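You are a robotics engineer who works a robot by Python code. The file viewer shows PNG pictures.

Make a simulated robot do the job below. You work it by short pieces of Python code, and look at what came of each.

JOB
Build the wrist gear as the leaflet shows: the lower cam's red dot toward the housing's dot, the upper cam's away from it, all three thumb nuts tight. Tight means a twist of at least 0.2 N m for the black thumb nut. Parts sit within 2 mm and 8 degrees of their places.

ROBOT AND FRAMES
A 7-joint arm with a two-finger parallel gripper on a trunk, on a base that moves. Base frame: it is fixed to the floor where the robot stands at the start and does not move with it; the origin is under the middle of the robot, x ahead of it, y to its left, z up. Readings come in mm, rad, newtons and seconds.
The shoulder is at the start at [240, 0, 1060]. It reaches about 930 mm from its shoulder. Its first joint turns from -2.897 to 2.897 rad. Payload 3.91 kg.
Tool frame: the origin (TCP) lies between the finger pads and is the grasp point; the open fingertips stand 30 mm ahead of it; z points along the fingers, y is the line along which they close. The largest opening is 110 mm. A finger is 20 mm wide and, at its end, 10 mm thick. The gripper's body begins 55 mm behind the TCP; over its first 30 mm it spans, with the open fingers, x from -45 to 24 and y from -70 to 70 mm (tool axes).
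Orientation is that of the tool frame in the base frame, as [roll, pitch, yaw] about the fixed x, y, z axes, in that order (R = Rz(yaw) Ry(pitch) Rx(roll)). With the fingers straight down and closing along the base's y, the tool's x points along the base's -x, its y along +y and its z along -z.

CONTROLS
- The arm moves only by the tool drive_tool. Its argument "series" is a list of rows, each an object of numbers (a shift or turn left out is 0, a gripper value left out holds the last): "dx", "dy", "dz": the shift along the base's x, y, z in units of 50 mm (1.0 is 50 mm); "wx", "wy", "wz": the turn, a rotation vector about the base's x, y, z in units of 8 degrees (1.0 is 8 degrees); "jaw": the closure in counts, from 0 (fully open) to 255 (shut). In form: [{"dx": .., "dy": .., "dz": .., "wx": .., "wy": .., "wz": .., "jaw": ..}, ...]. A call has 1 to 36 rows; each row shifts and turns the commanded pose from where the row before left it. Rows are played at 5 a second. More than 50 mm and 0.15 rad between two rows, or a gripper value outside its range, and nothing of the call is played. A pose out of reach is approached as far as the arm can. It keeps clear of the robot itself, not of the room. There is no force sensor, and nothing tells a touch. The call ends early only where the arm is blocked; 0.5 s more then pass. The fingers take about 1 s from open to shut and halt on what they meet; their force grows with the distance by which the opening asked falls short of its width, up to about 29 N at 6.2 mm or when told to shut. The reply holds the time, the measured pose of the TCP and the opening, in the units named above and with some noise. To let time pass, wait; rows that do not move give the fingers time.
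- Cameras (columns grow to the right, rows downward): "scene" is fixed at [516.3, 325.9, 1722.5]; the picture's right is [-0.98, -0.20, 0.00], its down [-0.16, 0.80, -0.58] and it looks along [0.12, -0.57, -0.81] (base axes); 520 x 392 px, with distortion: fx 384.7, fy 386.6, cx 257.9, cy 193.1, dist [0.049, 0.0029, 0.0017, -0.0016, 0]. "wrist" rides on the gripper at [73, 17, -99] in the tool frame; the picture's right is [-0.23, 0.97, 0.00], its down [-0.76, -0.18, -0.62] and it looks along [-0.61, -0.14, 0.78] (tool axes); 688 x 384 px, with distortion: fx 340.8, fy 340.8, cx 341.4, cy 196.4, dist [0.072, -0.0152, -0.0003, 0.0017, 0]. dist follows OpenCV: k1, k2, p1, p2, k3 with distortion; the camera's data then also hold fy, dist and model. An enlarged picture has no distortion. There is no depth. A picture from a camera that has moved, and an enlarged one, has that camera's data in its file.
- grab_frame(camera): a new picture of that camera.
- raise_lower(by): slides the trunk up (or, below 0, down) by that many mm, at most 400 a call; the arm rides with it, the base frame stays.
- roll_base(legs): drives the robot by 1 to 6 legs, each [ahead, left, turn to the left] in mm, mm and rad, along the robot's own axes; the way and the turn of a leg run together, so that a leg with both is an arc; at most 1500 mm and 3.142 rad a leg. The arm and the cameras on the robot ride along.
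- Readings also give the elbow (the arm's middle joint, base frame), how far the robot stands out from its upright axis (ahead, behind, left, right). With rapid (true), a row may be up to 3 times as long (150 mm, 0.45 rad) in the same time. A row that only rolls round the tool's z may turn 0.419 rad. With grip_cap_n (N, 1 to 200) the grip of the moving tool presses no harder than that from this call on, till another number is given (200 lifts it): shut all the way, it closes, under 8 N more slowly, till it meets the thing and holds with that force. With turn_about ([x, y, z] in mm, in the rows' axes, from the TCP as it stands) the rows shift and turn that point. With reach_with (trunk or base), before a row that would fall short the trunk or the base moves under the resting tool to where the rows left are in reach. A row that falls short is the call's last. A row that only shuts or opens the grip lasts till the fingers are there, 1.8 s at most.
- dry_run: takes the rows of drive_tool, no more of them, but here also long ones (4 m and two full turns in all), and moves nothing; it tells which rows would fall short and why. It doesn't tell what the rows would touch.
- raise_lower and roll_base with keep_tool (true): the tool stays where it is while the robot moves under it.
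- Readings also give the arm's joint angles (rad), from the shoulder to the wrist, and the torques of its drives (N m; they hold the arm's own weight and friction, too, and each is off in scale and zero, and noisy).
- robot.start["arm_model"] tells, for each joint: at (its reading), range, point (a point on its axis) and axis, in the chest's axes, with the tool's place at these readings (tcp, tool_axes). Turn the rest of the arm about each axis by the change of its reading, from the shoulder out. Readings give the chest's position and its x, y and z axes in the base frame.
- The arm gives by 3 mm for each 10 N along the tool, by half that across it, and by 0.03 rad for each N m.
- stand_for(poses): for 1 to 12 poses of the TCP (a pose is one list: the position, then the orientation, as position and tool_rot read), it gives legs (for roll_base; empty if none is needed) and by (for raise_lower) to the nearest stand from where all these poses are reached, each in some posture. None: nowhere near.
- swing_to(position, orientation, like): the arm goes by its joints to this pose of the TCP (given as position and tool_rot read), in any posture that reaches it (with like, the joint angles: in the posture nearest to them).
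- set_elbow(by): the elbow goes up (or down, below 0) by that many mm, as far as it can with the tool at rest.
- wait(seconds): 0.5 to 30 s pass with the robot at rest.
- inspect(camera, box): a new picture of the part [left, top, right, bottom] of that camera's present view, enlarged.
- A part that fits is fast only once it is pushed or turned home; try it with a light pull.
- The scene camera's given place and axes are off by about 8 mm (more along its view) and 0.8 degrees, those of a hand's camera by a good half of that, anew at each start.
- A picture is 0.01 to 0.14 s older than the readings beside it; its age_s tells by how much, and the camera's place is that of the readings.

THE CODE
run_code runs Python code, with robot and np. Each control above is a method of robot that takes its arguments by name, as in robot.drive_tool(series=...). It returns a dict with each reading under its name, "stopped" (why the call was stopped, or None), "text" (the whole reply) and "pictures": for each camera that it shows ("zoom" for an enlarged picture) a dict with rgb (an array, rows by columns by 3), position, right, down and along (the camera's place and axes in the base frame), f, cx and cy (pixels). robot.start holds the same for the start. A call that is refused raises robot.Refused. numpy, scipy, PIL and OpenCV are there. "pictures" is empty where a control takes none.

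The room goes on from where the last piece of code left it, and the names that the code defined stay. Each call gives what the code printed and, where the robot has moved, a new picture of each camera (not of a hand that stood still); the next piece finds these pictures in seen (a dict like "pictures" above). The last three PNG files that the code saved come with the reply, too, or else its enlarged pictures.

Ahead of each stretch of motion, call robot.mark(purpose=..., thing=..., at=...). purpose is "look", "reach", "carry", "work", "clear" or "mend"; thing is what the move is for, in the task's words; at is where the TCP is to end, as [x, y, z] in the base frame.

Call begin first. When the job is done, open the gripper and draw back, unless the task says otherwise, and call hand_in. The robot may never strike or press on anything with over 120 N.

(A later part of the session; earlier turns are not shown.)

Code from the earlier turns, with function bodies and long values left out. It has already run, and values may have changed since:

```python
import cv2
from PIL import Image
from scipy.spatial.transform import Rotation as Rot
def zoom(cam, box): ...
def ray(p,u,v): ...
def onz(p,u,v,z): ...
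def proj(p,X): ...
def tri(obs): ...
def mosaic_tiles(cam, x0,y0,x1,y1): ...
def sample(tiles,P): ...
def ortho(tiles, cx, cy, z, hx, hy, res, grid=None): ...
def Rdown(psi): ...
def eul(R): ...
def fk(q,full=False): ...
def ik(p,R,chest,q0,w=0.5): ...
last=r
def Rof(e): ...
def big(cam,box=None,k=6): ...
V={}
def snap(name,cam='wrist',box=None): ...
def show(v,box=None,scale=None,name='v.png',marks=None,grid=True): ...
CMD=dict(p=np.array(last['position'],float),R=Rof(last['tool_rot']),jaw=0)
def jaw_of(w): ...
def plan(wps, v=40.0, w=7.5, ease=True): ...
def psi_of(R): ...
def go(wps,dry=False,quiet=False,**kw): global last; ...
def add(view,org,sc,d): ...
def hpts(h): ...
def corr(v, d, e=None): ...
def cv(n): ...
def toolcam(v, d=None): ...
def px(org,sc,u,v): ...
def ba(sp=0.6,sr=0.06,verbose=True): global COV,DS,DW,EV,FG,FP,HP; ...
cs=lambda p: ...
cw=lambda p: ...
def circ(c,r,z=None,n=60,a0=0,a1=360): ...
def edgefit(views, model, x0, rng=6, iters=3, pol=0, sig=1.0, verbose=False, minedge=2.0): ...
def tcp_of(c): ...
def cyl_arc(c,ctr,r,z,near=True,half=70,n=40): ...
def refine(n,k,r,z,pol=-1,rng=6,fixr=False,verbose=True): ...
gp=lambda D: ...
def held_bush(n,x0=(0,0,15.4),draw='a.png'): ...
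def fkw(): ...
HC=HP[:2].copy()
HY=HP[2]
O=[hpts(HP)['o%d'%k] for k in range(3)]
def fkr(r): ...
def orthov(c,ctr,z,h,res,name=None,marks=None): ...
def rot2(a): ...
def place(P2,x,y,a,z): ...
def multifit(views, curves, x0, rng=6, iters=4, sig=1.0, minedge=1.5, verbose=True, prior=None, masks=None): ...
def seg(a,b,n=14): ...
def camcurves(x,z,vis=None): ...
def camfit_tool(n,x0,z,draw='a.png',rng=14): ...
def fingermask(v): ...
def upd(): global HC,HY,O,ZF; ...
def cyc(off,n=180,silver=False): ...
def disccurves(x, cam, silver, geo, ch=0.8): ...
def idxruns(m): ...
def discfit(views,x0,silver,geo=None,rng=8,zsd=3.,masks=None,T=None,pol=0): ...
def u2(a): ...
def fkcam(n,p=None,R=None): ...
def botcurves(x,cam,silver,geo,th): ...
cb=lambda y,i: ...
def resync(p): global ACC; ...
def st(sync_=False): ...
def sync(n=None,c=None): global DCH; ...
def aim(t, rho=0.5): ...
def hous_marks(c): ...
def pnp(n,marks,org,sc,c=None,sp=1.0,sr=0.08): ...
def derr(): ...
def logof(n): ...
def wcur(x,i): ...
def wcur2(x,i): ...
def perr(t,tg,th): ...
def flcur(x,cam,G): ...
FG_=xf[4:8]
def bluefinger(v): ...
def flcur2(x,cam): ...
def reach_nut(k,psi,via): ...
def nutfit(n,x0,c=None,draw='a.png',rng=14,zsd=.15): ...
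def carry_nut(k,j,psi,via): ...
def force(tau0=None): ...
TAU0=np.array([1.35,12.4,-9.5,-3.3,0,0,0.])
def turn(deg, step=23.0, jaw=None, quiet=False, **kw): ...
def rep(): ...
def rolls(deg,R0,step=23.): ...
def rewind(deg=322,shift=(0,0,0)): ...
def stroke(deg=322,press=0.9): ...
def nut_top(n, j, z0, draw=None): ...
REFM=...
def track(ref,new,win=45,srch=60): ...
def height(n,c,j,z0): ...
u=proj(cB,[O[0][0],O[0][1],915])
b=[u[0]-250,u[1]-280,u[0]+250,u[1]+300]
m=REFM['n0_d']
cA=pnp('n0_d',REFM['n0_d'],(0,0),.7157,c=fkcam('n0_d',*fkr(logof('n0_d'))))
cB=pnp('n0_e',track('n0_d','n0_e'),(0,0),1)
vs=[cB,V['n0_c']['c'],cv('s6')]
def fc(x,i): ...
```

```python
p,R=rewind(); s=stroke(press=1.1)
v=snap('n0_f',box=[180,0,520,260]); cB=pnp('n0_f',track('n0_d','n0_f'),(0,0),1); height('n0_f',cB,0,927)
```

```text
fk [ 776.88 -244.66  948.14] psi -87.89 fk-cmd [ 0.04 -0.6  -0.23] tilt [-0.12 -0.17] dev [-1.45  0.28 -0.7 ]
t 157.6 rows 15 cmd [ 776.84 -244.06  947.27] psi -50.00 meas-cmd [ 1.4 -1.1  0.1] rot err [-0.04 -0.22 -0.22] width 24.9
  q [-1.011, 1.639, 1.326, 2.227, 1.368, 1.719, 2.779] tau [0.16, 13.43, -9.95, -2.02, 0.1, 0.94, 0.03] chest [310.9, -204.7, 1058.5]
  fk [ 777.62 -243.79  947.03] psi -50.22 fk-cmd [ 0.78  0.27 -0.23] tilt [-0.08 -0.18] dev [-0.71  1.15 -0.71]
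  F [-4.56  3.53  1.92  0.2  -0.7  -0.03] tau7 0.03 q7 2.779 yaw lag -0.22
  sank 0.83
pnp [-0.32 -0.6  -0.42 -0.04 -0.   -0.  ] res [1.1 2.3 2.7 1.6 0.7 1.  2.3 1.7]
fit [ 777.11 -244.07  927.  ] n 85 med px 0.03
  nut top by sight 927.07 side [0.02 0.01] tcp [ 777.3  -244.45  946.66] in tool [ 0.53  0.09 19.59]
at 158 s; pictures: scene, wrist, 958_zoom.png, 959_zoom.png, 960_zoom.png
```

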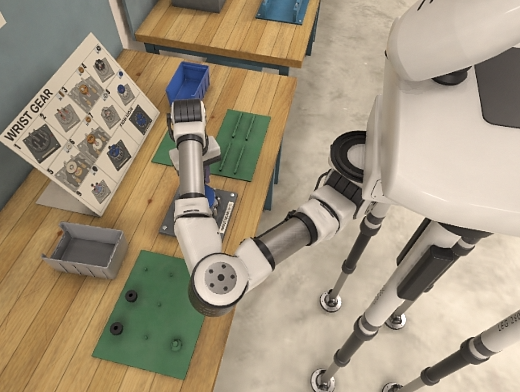

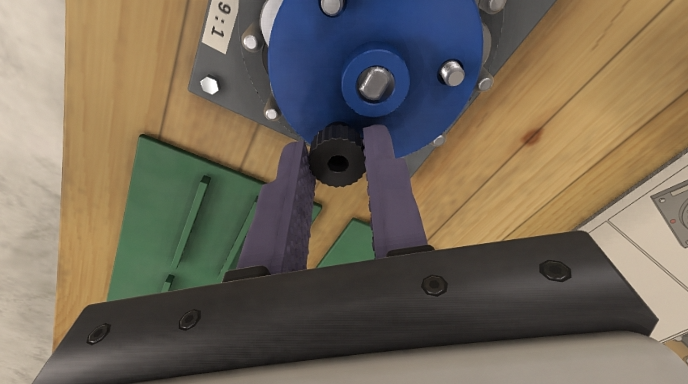

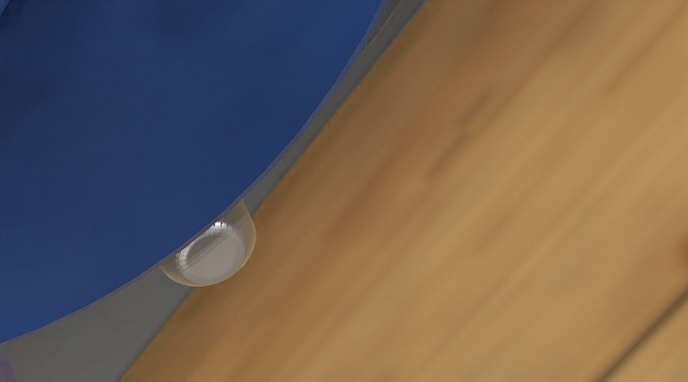

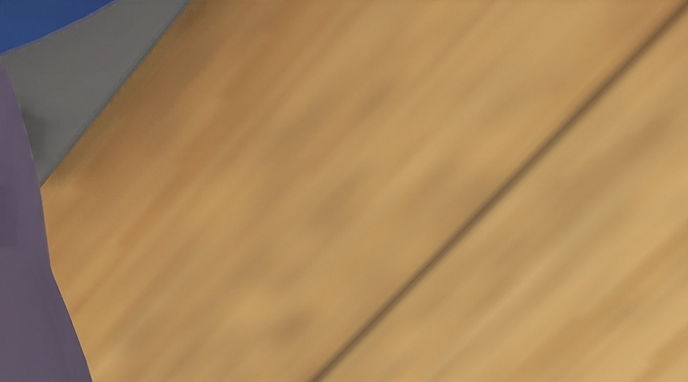

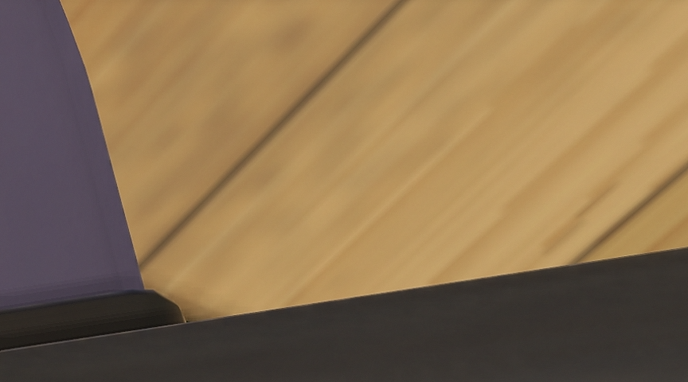

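```python
def rewind(deg=322,dz=0):
    wps=[dict(open=36)]+([dict(p=CMD['p']+[0,0,dz])] if dz else [])+rolls(deg,CMD['R'])
    go(wps,quiet=True); return st()
def stroke_steps(steps,press=1.0,lim=0.17):
    go([dict(open=0)],quiet=True); tot=0
    for i,d in enumerate(steps):
        go(([dict(p=CMD['p']+[0,0,-press])] if i==0 and press else [])+rolls(-d,CMD['R']),quiet=True); tot+=d
        print('turned',tot,'width',last['width']); rep()
        if abs(last['joint torques'][6])>lim: break
    return tot
p,R=rewind(dz=0.8); tot=stroke_steps([161,92,69])
z=zoom('wrist',[280,90,394,200])
```

```text
fk [ 776.47 -243.42  946.82] psi -87.74 fk-cmd [-0.37  0.64 -1.25] tilt [ 0.03 -0.2 ] dev [-1.86  1.52 -1.73]
turned 161 width 24.6
  fk [ 777.11 -242.96  946.25] psi 110.79 fk-cmd [ 0.27  1.09 -0.82] tilt [-0.17  0.  ] dev [-1.22  1.97 -1.3 ]
  F [-5.07 -0.74  2.03  0.23 -0.3   0.  ] tau7 0.0 q7 -0.019 yaw lag -0.21
turned 253 width 24.6
  fk [ 777.1  -243.49  946.5 ] psi 18.72 fk-cmd [ 0.26  0.57 -0.56] tilt [-0.16  0.08] dev [-1.23  1.44 -1.04]
  F [-7.73  3.63  1.03 -0.02 -0.6  -0.02] tau7 0.02 q7 1.585 yaw lag -0.28
turned 322 width 24.6
  fk [ 776.84 -244.09  946.3 ] psi -50.01 fk-cmd [-0.   -0.04 -0.76] tilt [-0.26 -0.15] dev [-1.49  0.84 -1.24]
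  F [-6.19  2.63  4.56  0.08 -0.5  -0.08] tau7 0.08 q7 2.773 yaw lag -0.01
at 167 s; pictures: scene, wrist, 967_zoom.png
```

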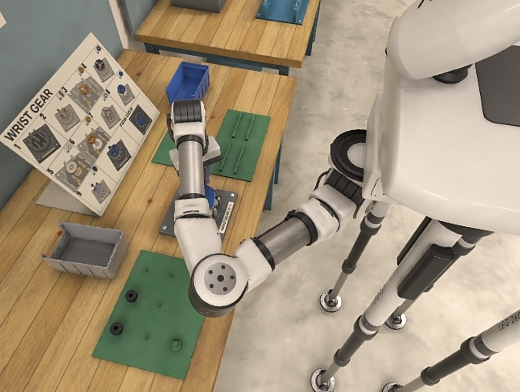

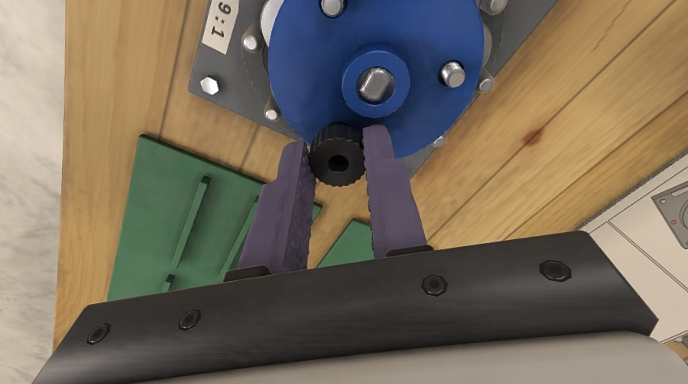

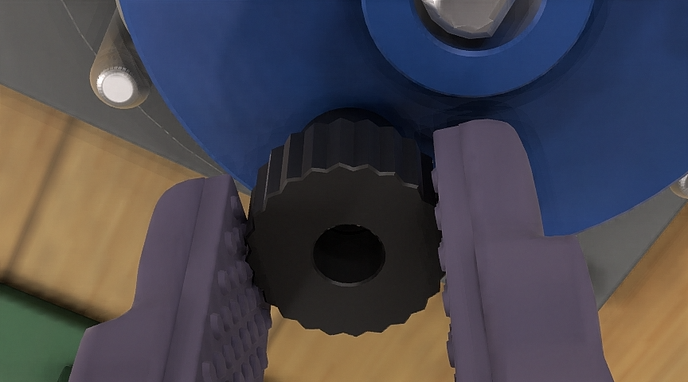

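```python
v=snap('n0_g',box=[180,0,520,260]); cB=pnp('n0_g',track('n0_d','n0_g'),(0,0),1); height('n0_g',cB,0,926)
def rewind(deg=322,d=None):
    wps=[dict(open=36)]+([dict(p=CMD['p']+np.array(d))] if d is not None else [])+rolls(deg,CMD['R'])
    go(wps,quiet=True); return st()
p,R=rewind(d=[.6,-.3,0.3]); tot=stroke_steps([46]*7,press=.8)
z=zoom('wrist',[280,90,394,200]); Image.fromarray(z['rgb']).save('a.png')
```

```text
pnp [ 0.41 -0.09 -0.19  0.02 -0.02 -0.14] res [0.7 2.4 2.  2.  0.7 0.7 3.  2.1]
fit [ 777.05 -243.99  926.  ] n 87 med px 0.06
  nut top by sight 925.91 side [-0. -0.] tcp [ 777.11 -244.24  946.11] in tool [ 0.28  0.11 20.19]
  fk [ 777.2  -243.66  947.62] psi -87.76 fk-cmd [-0.24  0.7   0.26] tilt [-0.2  -0.11] dev [-1.73  1.57 -0.22]
turned 46 width 24.5
  fk [ 777.27 -243.7   947.03] psi -134.16 fk-cmd [-0.17  0.66  0.46] tilt [-0.21  0.11] dev [-1.66  1.54 -0.01]
  F [ 1.77  1.22 -2.04  0.09 -0.12 -0.04] tau7 0.04 q7 -1.995 yaw lag -0.16
turned 92 width 24.5
  fk [ 777.03 -243.35  945.81] psi -179.76 fk-cmd [-0.41  1.   -0.76] tilt [0.11 0.18] dev [-1.9   1.88 -1.23]
  F [ 2.96 -3.35  1.22  0.32  0.03 -0.09] tau7 0.09 q7 -1.222 yaw lag 0.24
turned 138 width 24.5
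  fk [ 777.12 -243.64  945.88] psi 133.91 fk-cmd [-0.32  0.72 -0.68] tilt [-0.09  0.26] dev [-1.8   1.6  -1.16]
  F [ 0.06  0.96  0.53  0.11 -0.37 -0.05] tau7 0.05 q7 -0.428 yaw lag -0.09
turned 184 width 24.8
  fk [ 777.17 -243.79  946.77] psi 88.65 fk-cmd [-0.27  0.57  0.2 ] tilt [0.14 0.33] dev [-1.76  1.45 -0.28]
  F [-0.09  0.41  0.33  0.12 -0.89 -0.38] tau7 0.38 q7 0.356 yaw lag 0.65
at 175 s; pictures: scene, wrist, a.png
```

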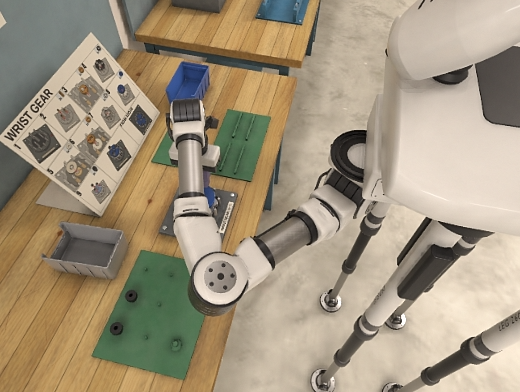

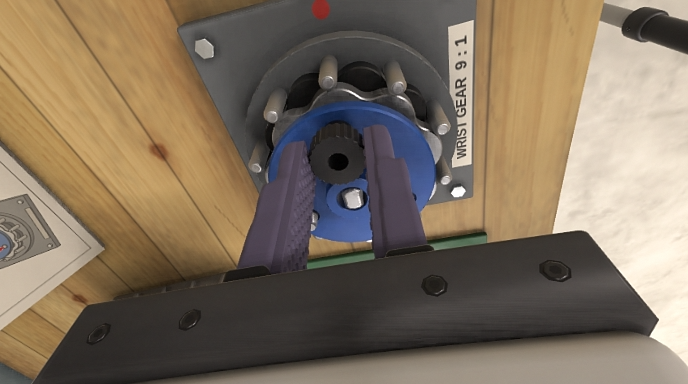

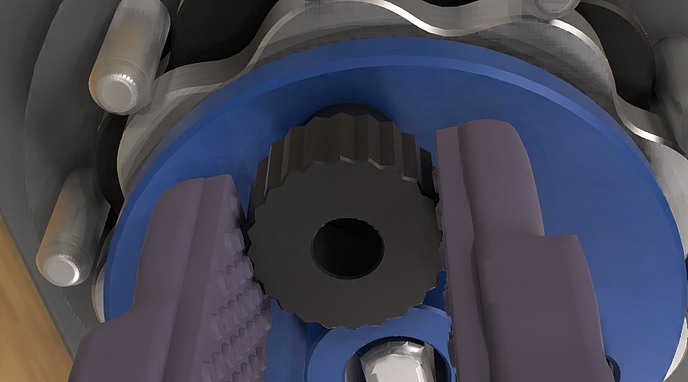

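```python
snap('k0',box=[280,90,394,200])
turn(-8,quiet=True); rep(); print(last['width'])
snap('k1',box=[280,90,394,200])
Image.fromarray(np.hstack([show(V[k],[120,130,580,600],scale=1.6,name=None) for k in ('k0','k1')])).save('a.png')
```

```text
fk [ 777.3  -244.44  946.93] psi 80.23 fk-cmd [-0.14 -0.09  0.36] tilt [-0.02  0.01] dev [-1.62  0.79 -0.11]
  F [ 2.22 -0.59  0.71  0.15 -0.62 -0.28] tau7 0.28 q7 0.499 yaw lag 0.23
25.0
at 176 s; pictures: scene, wrist, a.png
```

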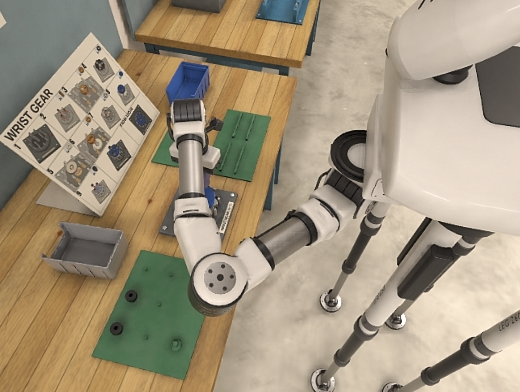

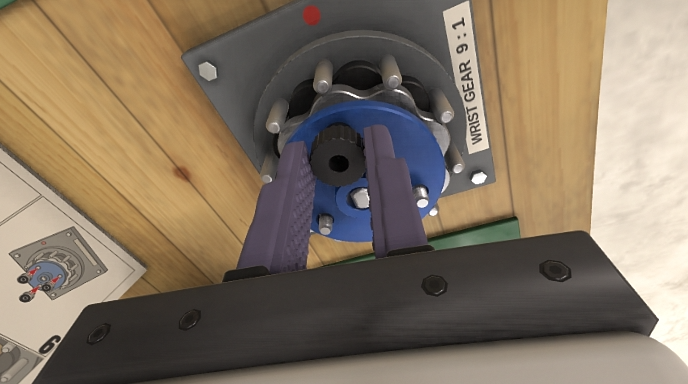

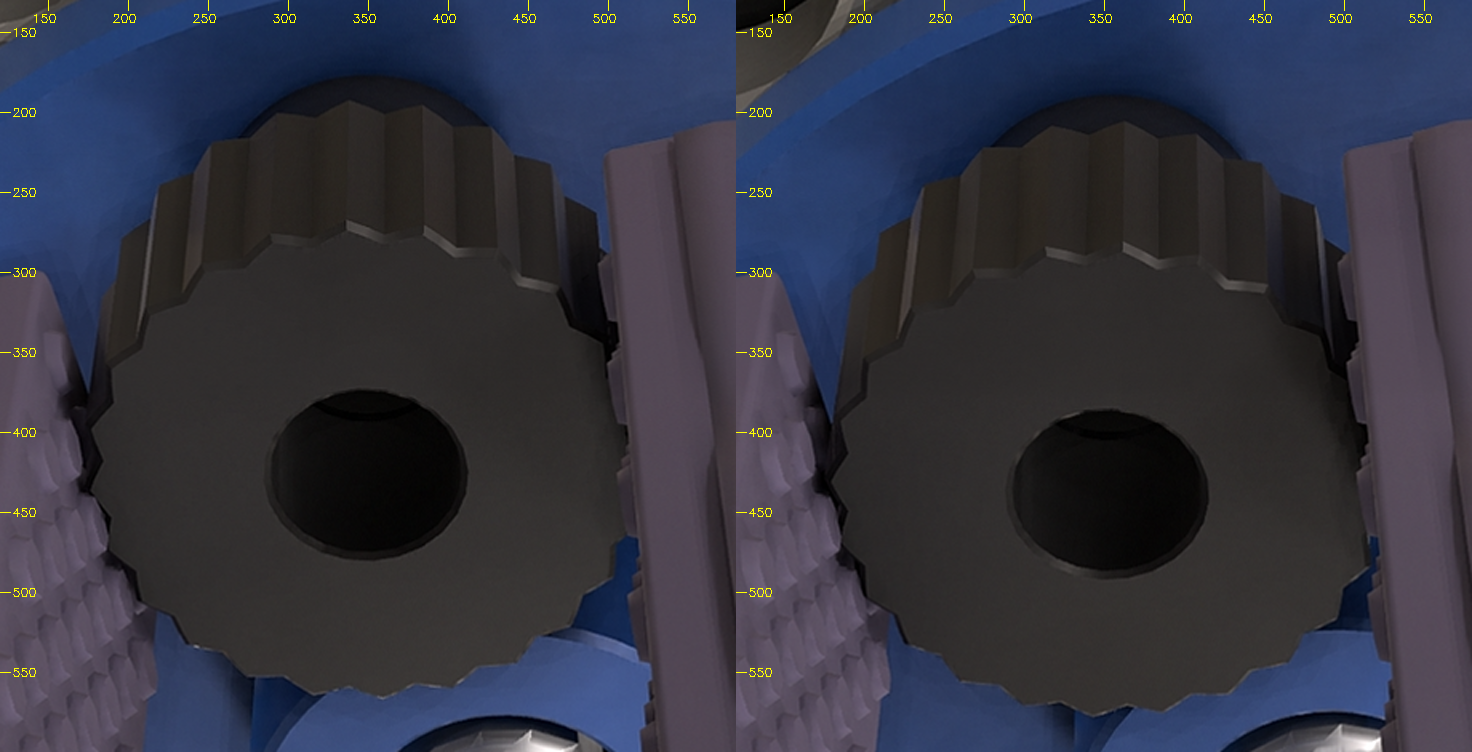

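```python
p,R=st(True)
robot.mark(purpose='clear', thing='black thumb nut 1', at=[p[0],p[1],968])
r=go([dict(open=40),dict(p=[p[0],p[1],968],v=21)],quiet=True); st(True)
xn=reach_nut(1,200,[dict(p=[812,-125,968],psi=128,w=8.3)])
```

```text
fk [ 777.3  -244.44  946.93] psi 80.23 fk-cmd [-0.14 -0.09  0.36] tilt [-0.02  0.01] dev [-1.62  0.79 -0.11]
  fk [ 778.44 -244.31  967.16] psi 80.22 fk-cmd [ 1.14  0.14 -0.84] tilt [0.09 0.16] dev [-0.49  0.93 -0.96]
t 181.4 rows 17 cmd [858.38  52.3  880.7 ] psi -160.00 meas-cmd [ 0.6 -0.3 -0.2] rot err [0.13 0.23 0.05] width 39.7
  q [-1.389, 1.689, 1.609, 1.738, 1.459, 1.515, -0.696] tau [1.09, 17.09, -11.06, -1.3, -0.03, -0.02, 0.01] chest [309.3, -204.6, 1062.1]
  fk [858.91  52.27 880.95] psi -159.78 fk-cmd [ 0.52 -0.03  0.25] tilt [-0.05  0.09] dev [ 0.03  0.9  -0.7 ]
fit [858.7   52.01 851.15] n 90 med px 0.16
a.png origin 83 72 scale 1.5
in tool [-0.224  0.162 29.801]
at 181 s; pictures: scene, wrist, a.png
```

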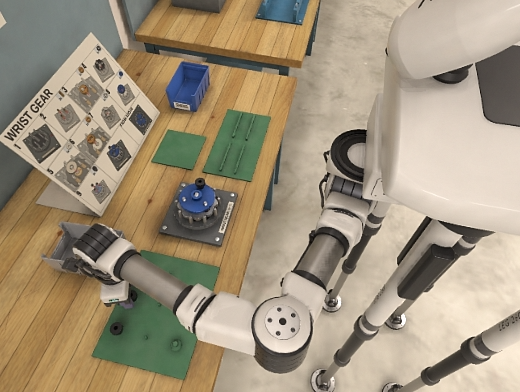

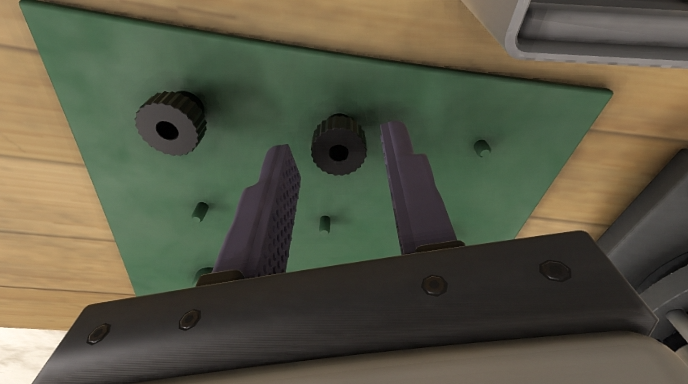

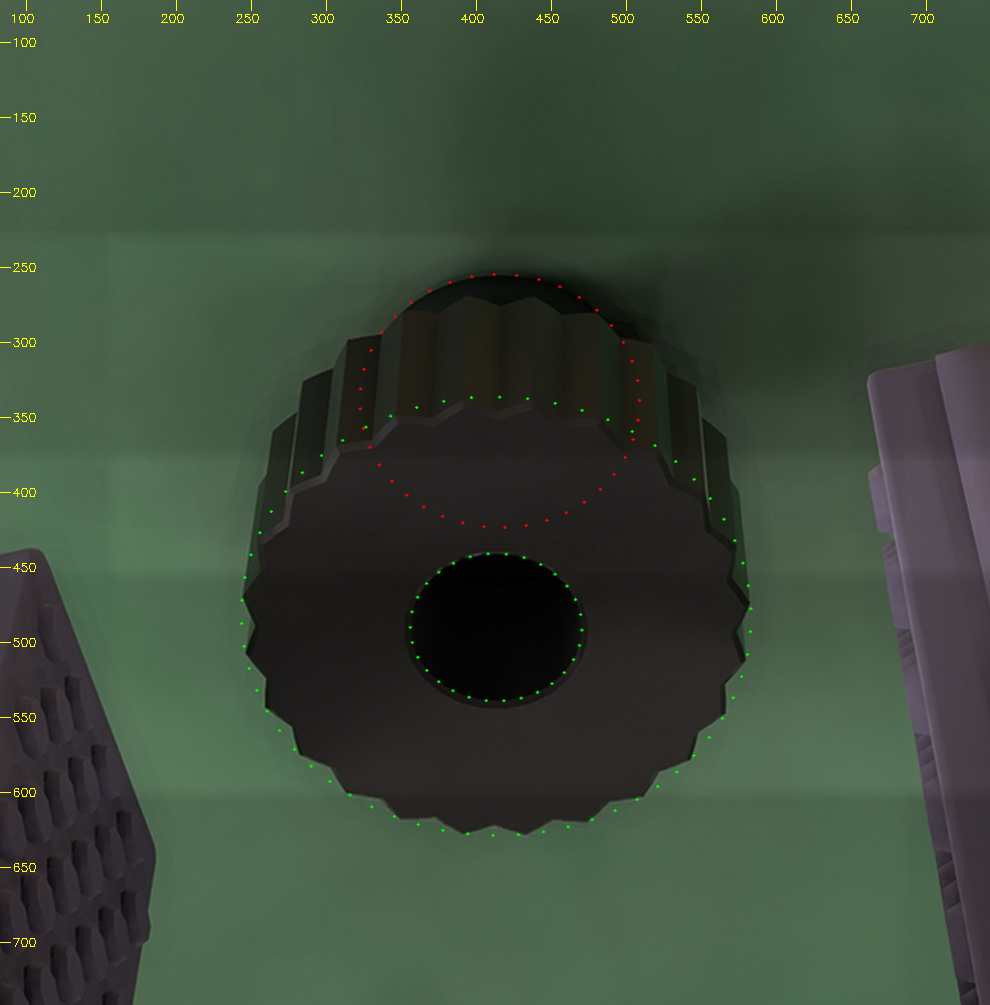

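```python
def grip_nut(k,xn):
    p,R=fkw(); e=R.T@(xn-p)
    g=p+R@np.array([.6*e[0],.6*e[1],e[2]-21.2])
    go([dict(p=g,v=5),dict(open=0)]); p,R=st(True)
    n='n%d_b'%k; snap(n,box=[280,90,394,200]); x=nutfit(n,xn,rng=14,draw='b.png'); t=R.T@(x-p); print('in tool',t); return t
nt=grip_nut(1,xn)
assert 23.5<last['width']<26 and abs(nt[0])<1.3
carry_nut(1,1,279,[dict(p=[848,10,935],psi=218,w=8.3),dict(p=[822,-120,973],psi=255,w=8.3)])
```

```text
t 182.8 rows 3 cmd [858.8   52.12 872.35] psi -160.00 meas-cmd [-0.8 -0.2  1.2] rot err [0.03 0.19 0.05] width 24.8
  q [-1.391, 1.681, 1.621, 1.742, 1.471, 1.504, -0.698] tau [1.36, 17.28, -11.0, -1.58, -0.12, 0.0, 0.0] chest [309.3, -204.6, 1062.1]
  fk [858.11  52.87 873.4 ] psi -159.74 fk-cmd [-0.69  0.74  1.05] tilt [0.05 0.05] dev [-0.66  1.64  0.35]
fit [858.32  52.95 851.15] n 84 med px 0.01
b.png origin 18 4 scale 1.5
in tool [ 0.24   0.018 22.253]
t 186.1 rows 14 cmd [ 806.82 -194.95  962.81] psi -81.00 meas-cmd [-1.  -1.  -0.6] rot err [-0.22 -0.07 -0.11] width 24.8
  q [-1.15, 1.948, 1.468, 2.133, 1.199, 1.452, -2.709] tau [0.84, 13.09, -10.09, -3.61, -0.06, 0.03, 0.06] chest [310.2, -204.5, 1060.0]
  fk [ 805.51 -195.23  961.49] psi -80.96 fk-cmd [-1.31 -0.27 -1.32] tilt [-0.08 -0.18] dev [-1.96  1.37 -0.97]
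fit [ 805.56 -195.02  939.24] n 88 med px 0.01
in tool [ 0.236  0.013 22.251]
a.png origin 0 0 scale 0.7157
  part err [-1.12  0.2 ] bottom 914.2
at 186 s; pictures: scene, wrist, b.png, a.png
```

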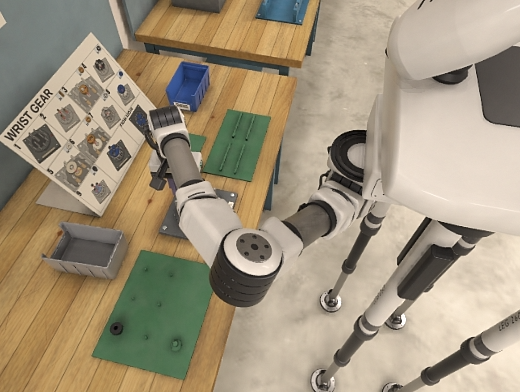

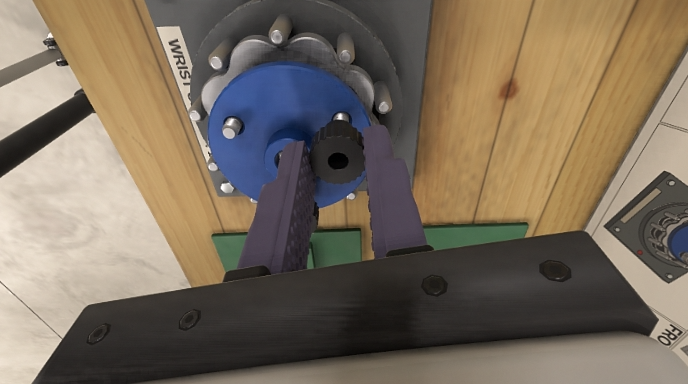

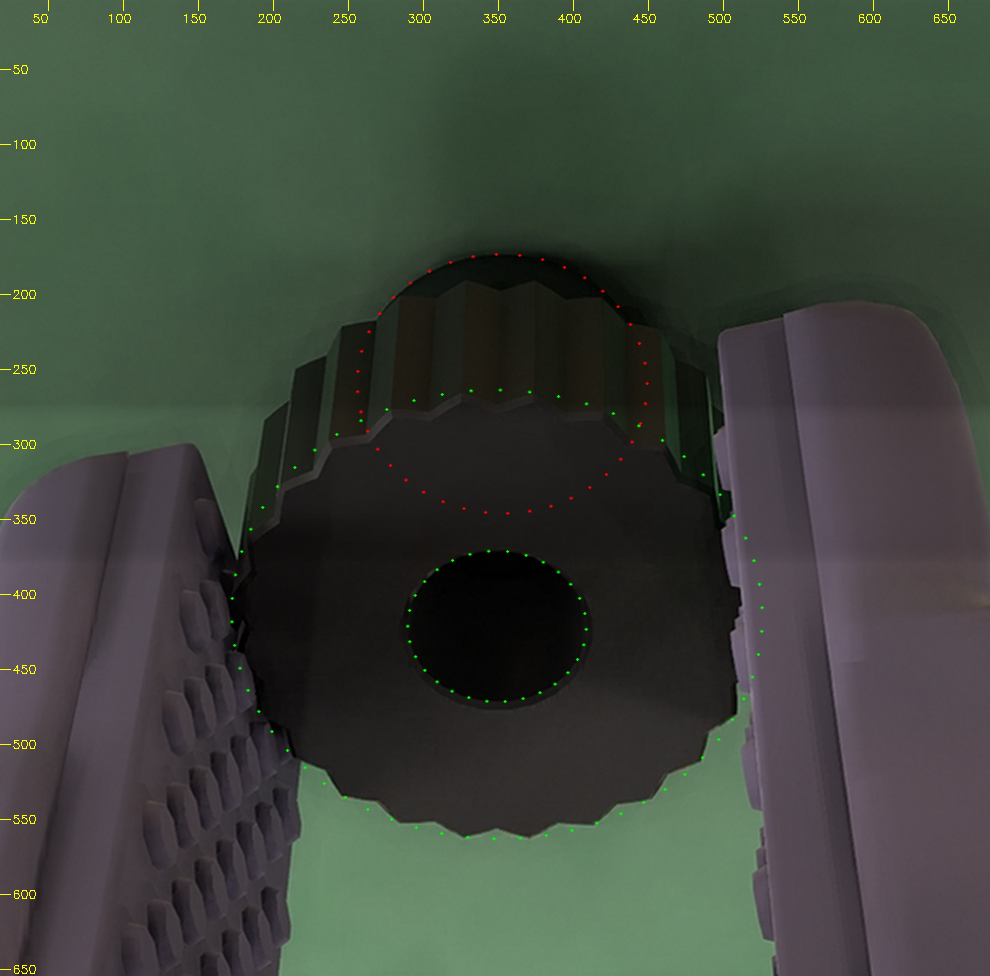

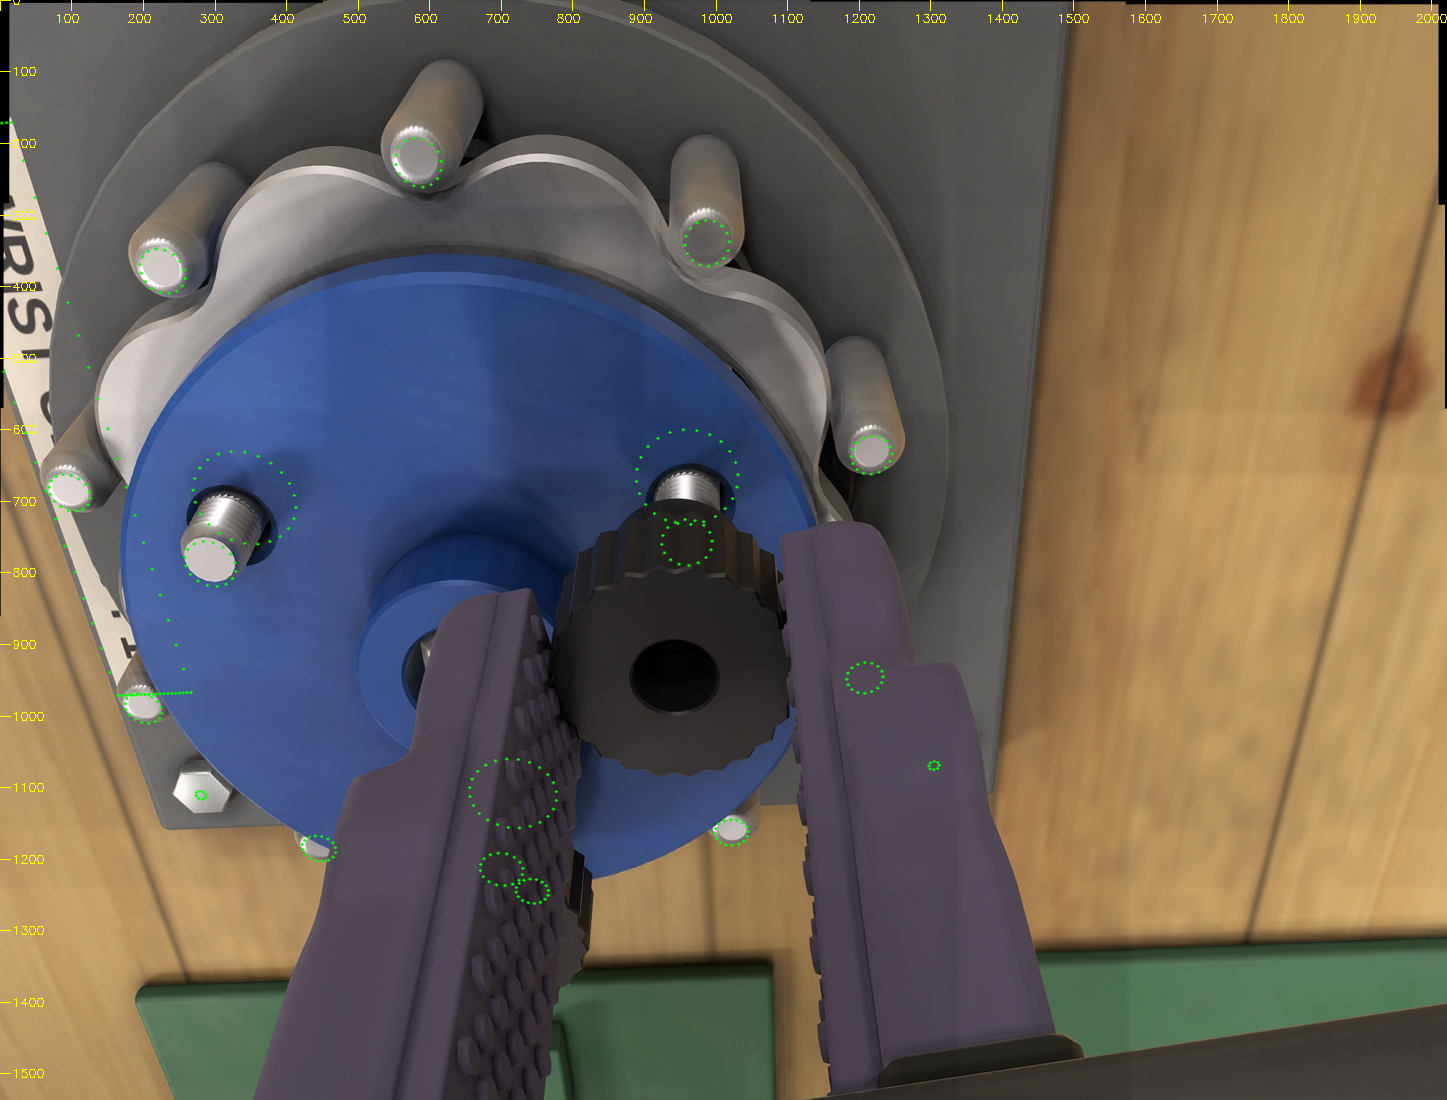

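```python
c=pnp('n1_c',dict(r5=(418,159),r4=(707,240),r3=(871,451),r6=(161,268),r7=(69,490),r8=(143,705),r1=(732,829),o2=(209,559),bmm=(201,792)),(0,0),.7157)
p,R=sync(c=c); nb=nt+[0,0,25]
def start_nut(k,j):
    global TAU0
    p,R=fkw(); e,b=perr(nb,O[j],0)
    go([dict(p=p+np.r_[-.55*e,910.8-b],n=2)]); p,R=st(True); e,b=perr(nb,O[j],0)
    TAU0=np.array(last['joint torques'])*[1,1,1,1,0,0,0]
    assert np.linalg.norm(e)<1.3
    robot.mark(purpose='work', thing='black thumb nut %d'%(k+1), at=[O[j][0],O[j][1],946.6])
    go([dict(p=p+np.r_[-.4*e,903.0-b],v=1.7)]); rep(); e,b=perr(nb,O[j],0); return b
b=start_nut(1,1)
assert 904<b<906.5
turn(-322); rep(); perr(nb,O[1],0)
v=snap('n1_d',box=[180,0,520,260]); c=fkcam('n1_d'); show(v,name='a.png',marks=hous_marks(c),scale=.7157)
```

```text
pnp [ 0.07 -0.25  0.13 -0.04  0.02 -0.03] res [0.5 1.1 0.6 1.1 0.9 0.2 1.1 2.1 0.5]
true [ 805.51 -195.54  961.68] psi -80.99 tilt [-0.12 -0.16] true-cmd [-0.   -0.32  0.18] true-fk [-0.   -0.32  0.18]
  part err [-1.12 -0.12] bottom 914.4
t 186.8 rows 2 cmd [ 806.12 -195.48  958.05] psi -81.00 meas-cmd [1.1 0.3 0.2] rot err [-0.2  -0.18 -0.11] width 24.8
  q [-1.148, 1.944, 1.477, 2.133, 1.206, 1.447, -2.707] tau [1.35, 12.96, -9.71, -3.69, -0.02, 0.02, -0.01] chest [310.2, -204.5, 1060.0]
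  fk [ 806.32 -195.11  958.  ] psi -81.05 fk-cmd [ 0.2   0.37 -0.05] tilt [-0.11 -0.14] dev [-1.77  1.42 -0.84]
  part err [-0.34  0.29] bottom 910.8
t 188.0 rows 5 cmd [ 806.46 -195.23  950.25] psi -81.00 meas-cmd [ 0.1 -0.2  2.9] rot err [-0.2  -0.18 -0.11] width 24.6
  q [-1.145, 1.939, 1.489, 2.136, 1.218, 1.438, -2.712] tau [1.71, 11.67, -7.98, -3.05, -0.04, -0.07, 0.07] chest [310.0, -204.5, 1060.2]
  fk [ 807.1  -195.22  952.96] psi -80.93 fk-cmd [0.64 0.01 2.7 ] tilt [-0.12 -0.24] dev [-1.13  1.43  1.87]
  F [ 0.67 -0.52 -5.67  0.01  0.13 -0.07] tau7 0.07 q7 -2.712 yaw lag 0.07
  part err [0.52 0.18] bottom 905.7
t 191.3 rows 14 cmd [ 806.46 -195.23  950.25] psi -43.00 meas-cmd [-0.5  0.   1.7] rot err [ 0.03 -0.1   0.17] width 24.3
  q [-1.089, 1.621, 1.326, 2.135, 1.395, 1.751, 2.822] tau [1.64, 12.94, -9.25, -1.76, -0.23, 0.09, 0.05] chest [310.0, -204.5, 1059.8]
  fk [ 806.79 -195.19  950.99] psi -42.86 fk-cmd [0.33 0.04 0.73] tilt [0.07 0.05] dev [-1.44  1.46 -0.1 ]
  F [-4.48 -1.12 -1.68  0.2  -0.66 -0.05] tau7 0.05 q7 2.822 yaw lag 0.14
  part err [-0.18  0.3 ] bottom 903.7
a.png origin 0 0 scale 0.7157
at 191 s; pictures: scene, wrist, a.png
```

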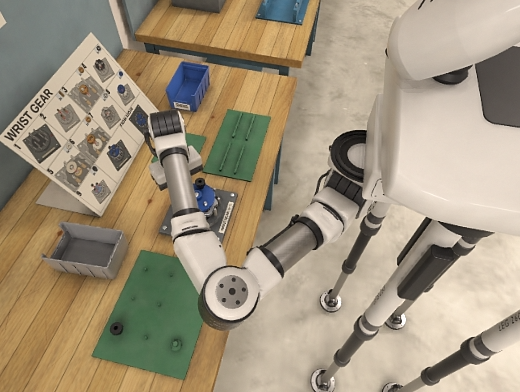

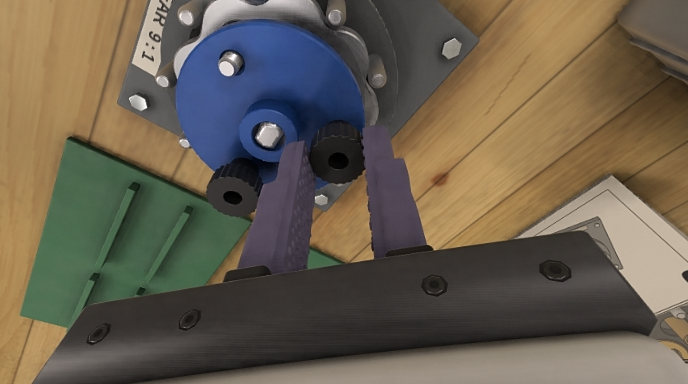

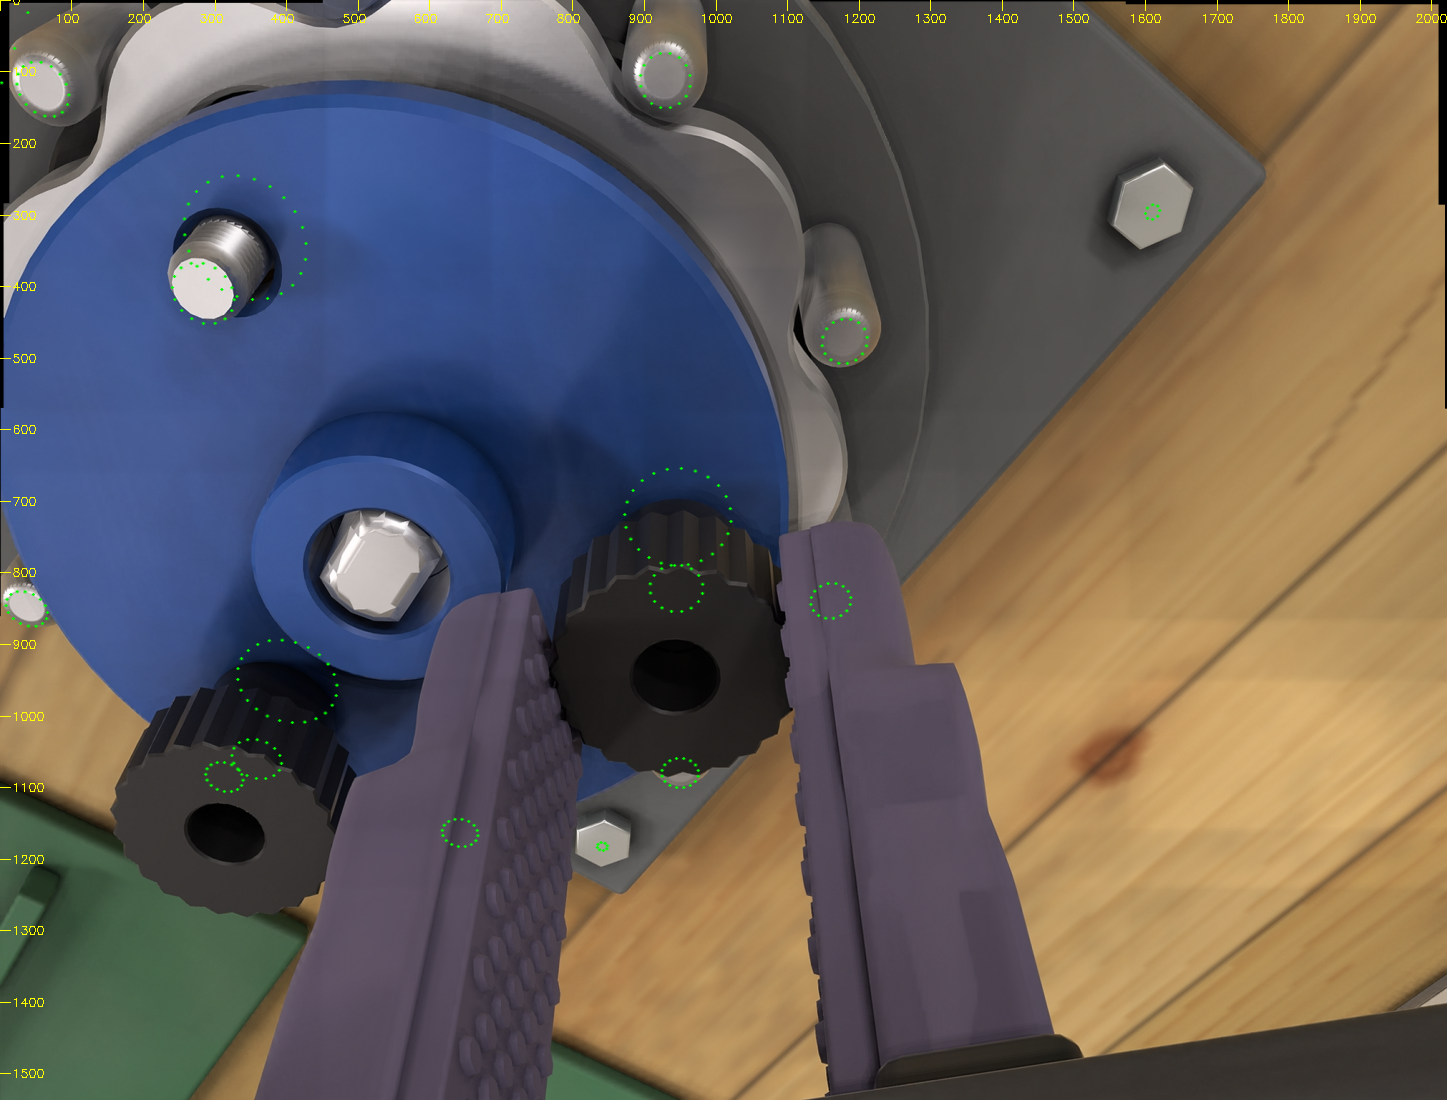

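```python
REFM['n1_d']=dict(r4=(665,76),r3=(844,338),o2=(202,288),bpp=(1153,207),bpm=(603,843),sh=(381,567))
cA=pnp('n1_d',REFM['n1_d'],(0,0),.7157); h0=height('n1_d',cA,1,929); height('n1_d',cA,0,925.3)
rewind(d=[.4,0,0]); stroke(press=1.1)
v=snap('n1_e',box=[180,0,520,260]); cB=pnp('n1_e',track('n1_d','n1_e'),(0,0),1); h1=height('n1_e',cB,1,928)
assert h0-h1>.7 and abs(last['joint torques'][6])<.17
rewind(); stroke(press=1.1)
v=snap('n1_f',box=[180,0,520,260]); cB=pnp('n1_f',track('n1_d','n1_f'),(0,0),1); h2=height('n1_f',cB,1,927)
show(v,name='a.png',scale=.4)
```

```text
pnp [ 0.62 -0.95  0.81  0.1   0.01 -0.17] res [355.9 354.3   7.    5.9   2.2   3.3]
fit [ 807.13 -196.04  929.  ] n 85 med px 0.04
  nut top by sight 930.34 side [-0.09 -0.06] tcp [ 807.18 -196.09  951.67] in tool [ 0.84  0.19 21.33]
fit [ 777.2  -244.76  925.3 ] n 90 med px 0.01
  nut top by sight 926.11 side [0.03 0.  ] tcp [ 807.18 -196.09  951.67] in tool [-10.81 -55.6   25.45]
  fk [ 806.73 -196.43  950.1 ] psi -80.87 fk-cmd [-0.13 -1.2  -0.15] tilt [-0.03 -0.03] dev [-1.89  0.22 -0.99]
t 199.7 rows 15 cmd [ 806.86 -195.23  949.15] psi -43.00 meas-cmd [ 0.1 -0.8  0.4] rot err [-0.3  -0.27  0.22] width 24.9
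  q [-1.091, 1.6, 1.328, 2.142, 1.415, 1.752, 2.82] tau [1.18, 15.08, -9.29, -1.14, -0.42, 1.19, 0.11] chest [309.6, -205.0, 1061.8]
  fk [ 807.02 -195.35  947.89] psi -42.80 fk-cmd [ 0.16 -0.12 -1.26] tilt [-0.26 -0.28] dev [-1.61  1.3  -2.1 ]
  F [-7.66  0.32  2.11  0.8  -0.62 -0.11] tau7 0.11 q7 2.82 yaw lag 0.20
  sank 2.22
pnp [ 0.85 -1.09  1.65  0.1   0.01 -0.24] res [361.  357.5   7.6   6.2   2.3   3.1]
fit [ 807.04 -195.98  928.  ] n 88 med px 0.06
  nut top by sight 929.17 side [-0.13 -0.08] tcp [ 807.55 -196.44  949.41] in tool [ 1.54  0.15 20.22]
  fk [ 806.68 -195.59  949.68] psi -80.78 fk-cmd [-0.18 -0.36  0.52] tilt [ 0.01 -0.16] dev [-1.95  1.06 -0.31]
t 207.9 rows 15 cmd [ 806.86 -195.23  948.05] psi -43.00 meas-cmd [0.2 0.  0.3] rot err [ 0.11 -0.02 -0.12] width 25.1
  q [-1.087, 1.621, 1.33, 2.136, 1.398, 1.749, 2.824] tau [2.85, 13.29, -9.78, -2.12, -0.18, -0.46, 0.06] chest [310.0, -204.4, 1058.8]
  fk [ 806.87 -195.93  948.54] psi -43.10 fk-cmd [ 0.01 -0.7   0.49] tilt [0.17 0.05] dev [-1.75  0.71 -0.35]
  F [-2.01 -3.89 -0.34  0.32 -0.46 -0.06] tau7 0.06 q7 2.824 yaw lag -0.10
  sank 1.13
pnp [ 0.52 -0.43  0.14  0.12  0.03 -0.16] res [358.5 356.8   7.3   7.3   2.2   2.4]
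fit [ 807.01 -195.98  927.  ] n 86 med px 0.06
  nut top by sight 928.16 side [-0.15 -0.09] tcp [ 807.16 -196.26  948.52] in tool [ 0.93  0.24 20.36]
a.png origin 0 0 scale 0.4
at 208 s; pictures: scene, wrist, a.png
```

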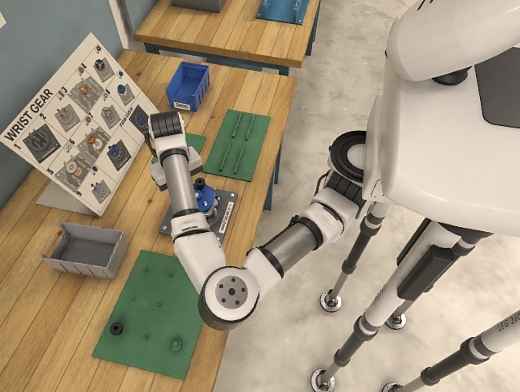

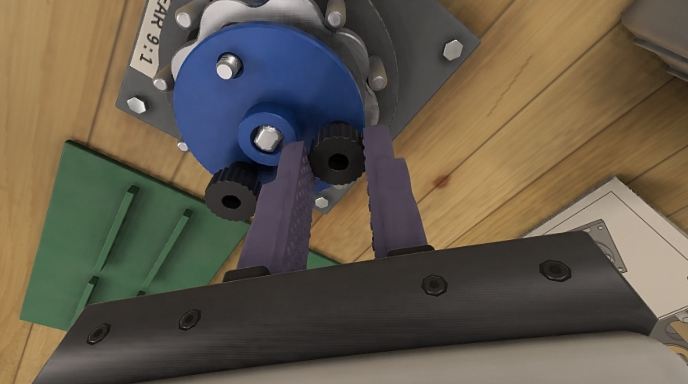

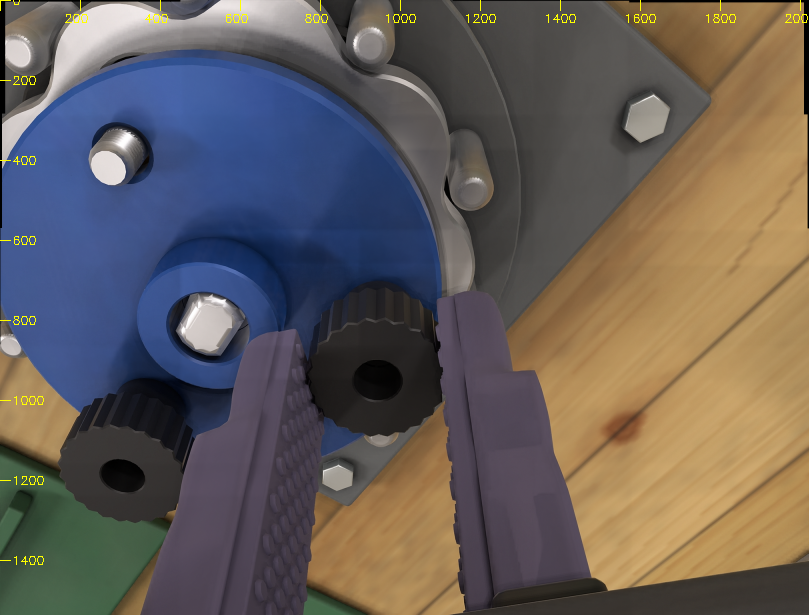

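```python
m=REFM['n1_d']; m['r5']=m.pop('r4'); m['r4']=m.pop('r3')
cB=pnp('n1_f',track('n1_d','n1_f'),(0,0),1); h2=height('n1_f',cB,1,927); height('n1_f',cB,0,925.3)
rewind(d=[0,0,.3]); stroke(press=1.1)
v=snap('n1_g',box=[180,0,520,260]); cB=pnp('n1_g',track('n1_d','n1_g'),(0,0),1); h3=height('n1_g',cB,1,926); hr=height('n1_g',cB,0,925.3)
show(v,name='a.png',scale=.4)
```

```text
pnp [ 0.24  0.44 -0.09 -0.03  0.08 -0.01] res [2.7 1.  0.4 7.3 0.7 3. ]
fit [ 806.77 -195.3   927.  ] n 84 med px 0.07
  nut top by sight 927.07 side [-0.01 -0.01] tcp [ 806.96 -195.57  948.44] in tool [ 0.3   0.07 21.37]
fit [ 777.05 -244.26  925.3 ] n 90 med px 0.03
  nut top by sight 925.53 side [-0.05 -0.01] tcp [ 806.96 -195.57  948.44] in tool [-11.35 -55.85  22.86]
  fk [ 806.89 -194.88  947.31] psi -80.56 fk-cmd [ 0.03  0.35 -1.04] tilt [ 0.09 -0.26] dev [-1.74  1.77 -1.88]
t 216.3 rows 15 cmd [ 806.86 -195.23  947.25] psi -43.00 meas-cmd [ 0.1  0.2 -0.3] rot err [ 0.06  0.02 -0.01] width 24.9
  q [-1.094, 1.634, 1.342, 2.138, 1.393, 1.73, 2.824] tau [1.06, 14.6, -11.2, -2.66, 0.17, 0.08, 0.03] chest [311.4, -204.9, 1060.0]
  fk [ 806.73 -195.22  947.95] psi -42.82 fk-cmd [-0.13  0.01  0.7 ] tilt [0.09 0.03] dev [-1.9   1.43 -0.14]
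  F [-3.07  0.01  4.14  0.17 -0.72 -0.03] tau7 0.03 q7 2.824 yaw lag 0.18
  sank -0.56
pnp [ 0.39 -0.05 -1.07 -0.03  0.08 -0.11] res [2.5 1.  0.9 7.1 0.7 2.6]
fit [ 806.73 -195.2   926.  ] n 85 med px 0.09
  nut top by sight 925.92 side [0.01 0.  ] tcp [ 806.84 -195.42  946.86] in tool [ 0.13  0.08 20.95]
fit [ 777.09 -244.29  925.3 ] n 90 med px 0.03
  nut top by sight 925.57 side [-0.02 -0.  ] tcp [ 806.84 -195.42  946.86] in tool [-11.35 -55.87  21.31]
a.png origin 0 0 scale 0.4
at 216 s; pictures: scene, wrist, a.png
```

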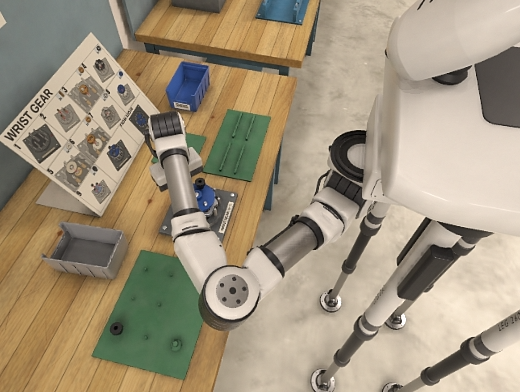

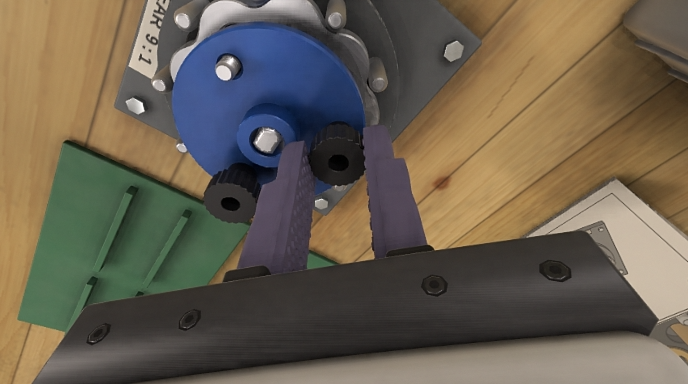

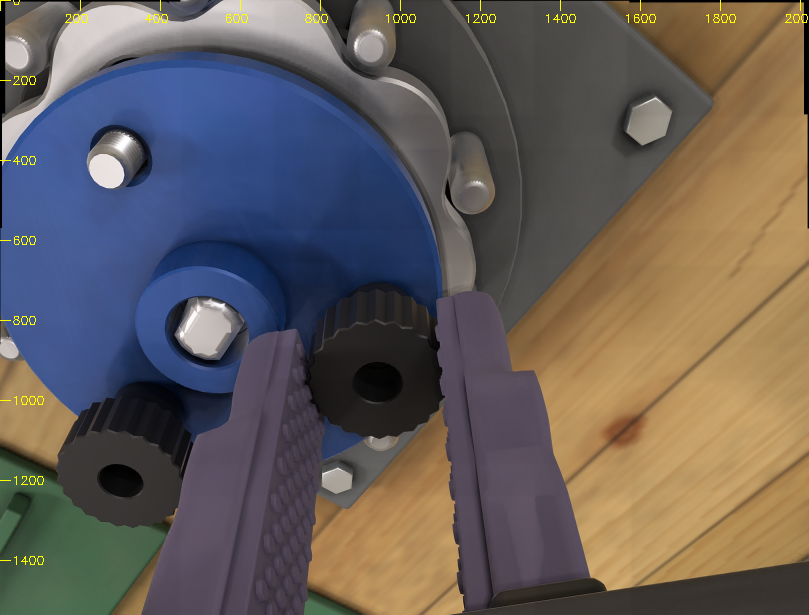

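```python
rewind(d=[0,0,-.2]); tot=stroke_steps([115,23,23,23,23,23,23,23],press=.6,lim=.2)
snap('k0',box=[280,90,394,200]); show(V['k0'],[120,130,580,600],scale=1.6,name='a.png')
```

```text
fk [ 806.61 -195.18  946.47] psi -80.87 fk-cmd [-0.25  0.04 -0.58] tilt [ 0.02 -0.18] dev [-2.02  1.46 -1.42]
turned 115 width 24.4
  fk [ 806.4  -195.35  946.12] psi 164.23 fk-cmd [-0.46 -0.12 -0.33] tilt [-0.  -0.2] dev [-2.23  1.3  -1.17]
  F [-1.1  -2.41  1.13  0.21 -0.24 -0.05] tau7 0.05 q7 -0.773 yaw lag 0.23
turned 138 width 24.4
  fk [ 806.43 -194.89  945.98] psi 141.11 fk-cmd [-0.43  0.34 -0.48] tilt [ 0.   -0.18] dev [-2.2   1.76 -1.31]
  F [-2.41 -0.73  0.52  0.09 -0.4  -0.07] tau7 0.07 q7 -0.377 yaw lag 0.11
turned 161 width 24.4
  fk [ 806.79 -195.73  946.05] psi 118.21 fk-cmd [-0.07 -0.51 -0.4 ] tilt [-0.02 -0.19] dev [-1.84  0.91 -1.24]
  F [-2.69 -2.83  1.36  0.1  -0.57 -0.19] tau7 0.19 q7 0.016 yaw lag 0.21
turned 184 width 24.8
  fk [ 806.8  -195.12  945.68] psi 95.58 fk-cmd [-0.06  0.11 -0.77] tilt [-0.02 -0.08] dev [-1.82  1.53 -1.61]
  F [-1.42 -0.86  1.42  0.18 -0.42 -0.36] tau7 0.36 q7 0.417 yaw lag 0.58
a.png origin 120 130 scale 1.6
at 225 s; pictures: scene, wrist, a.png
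```

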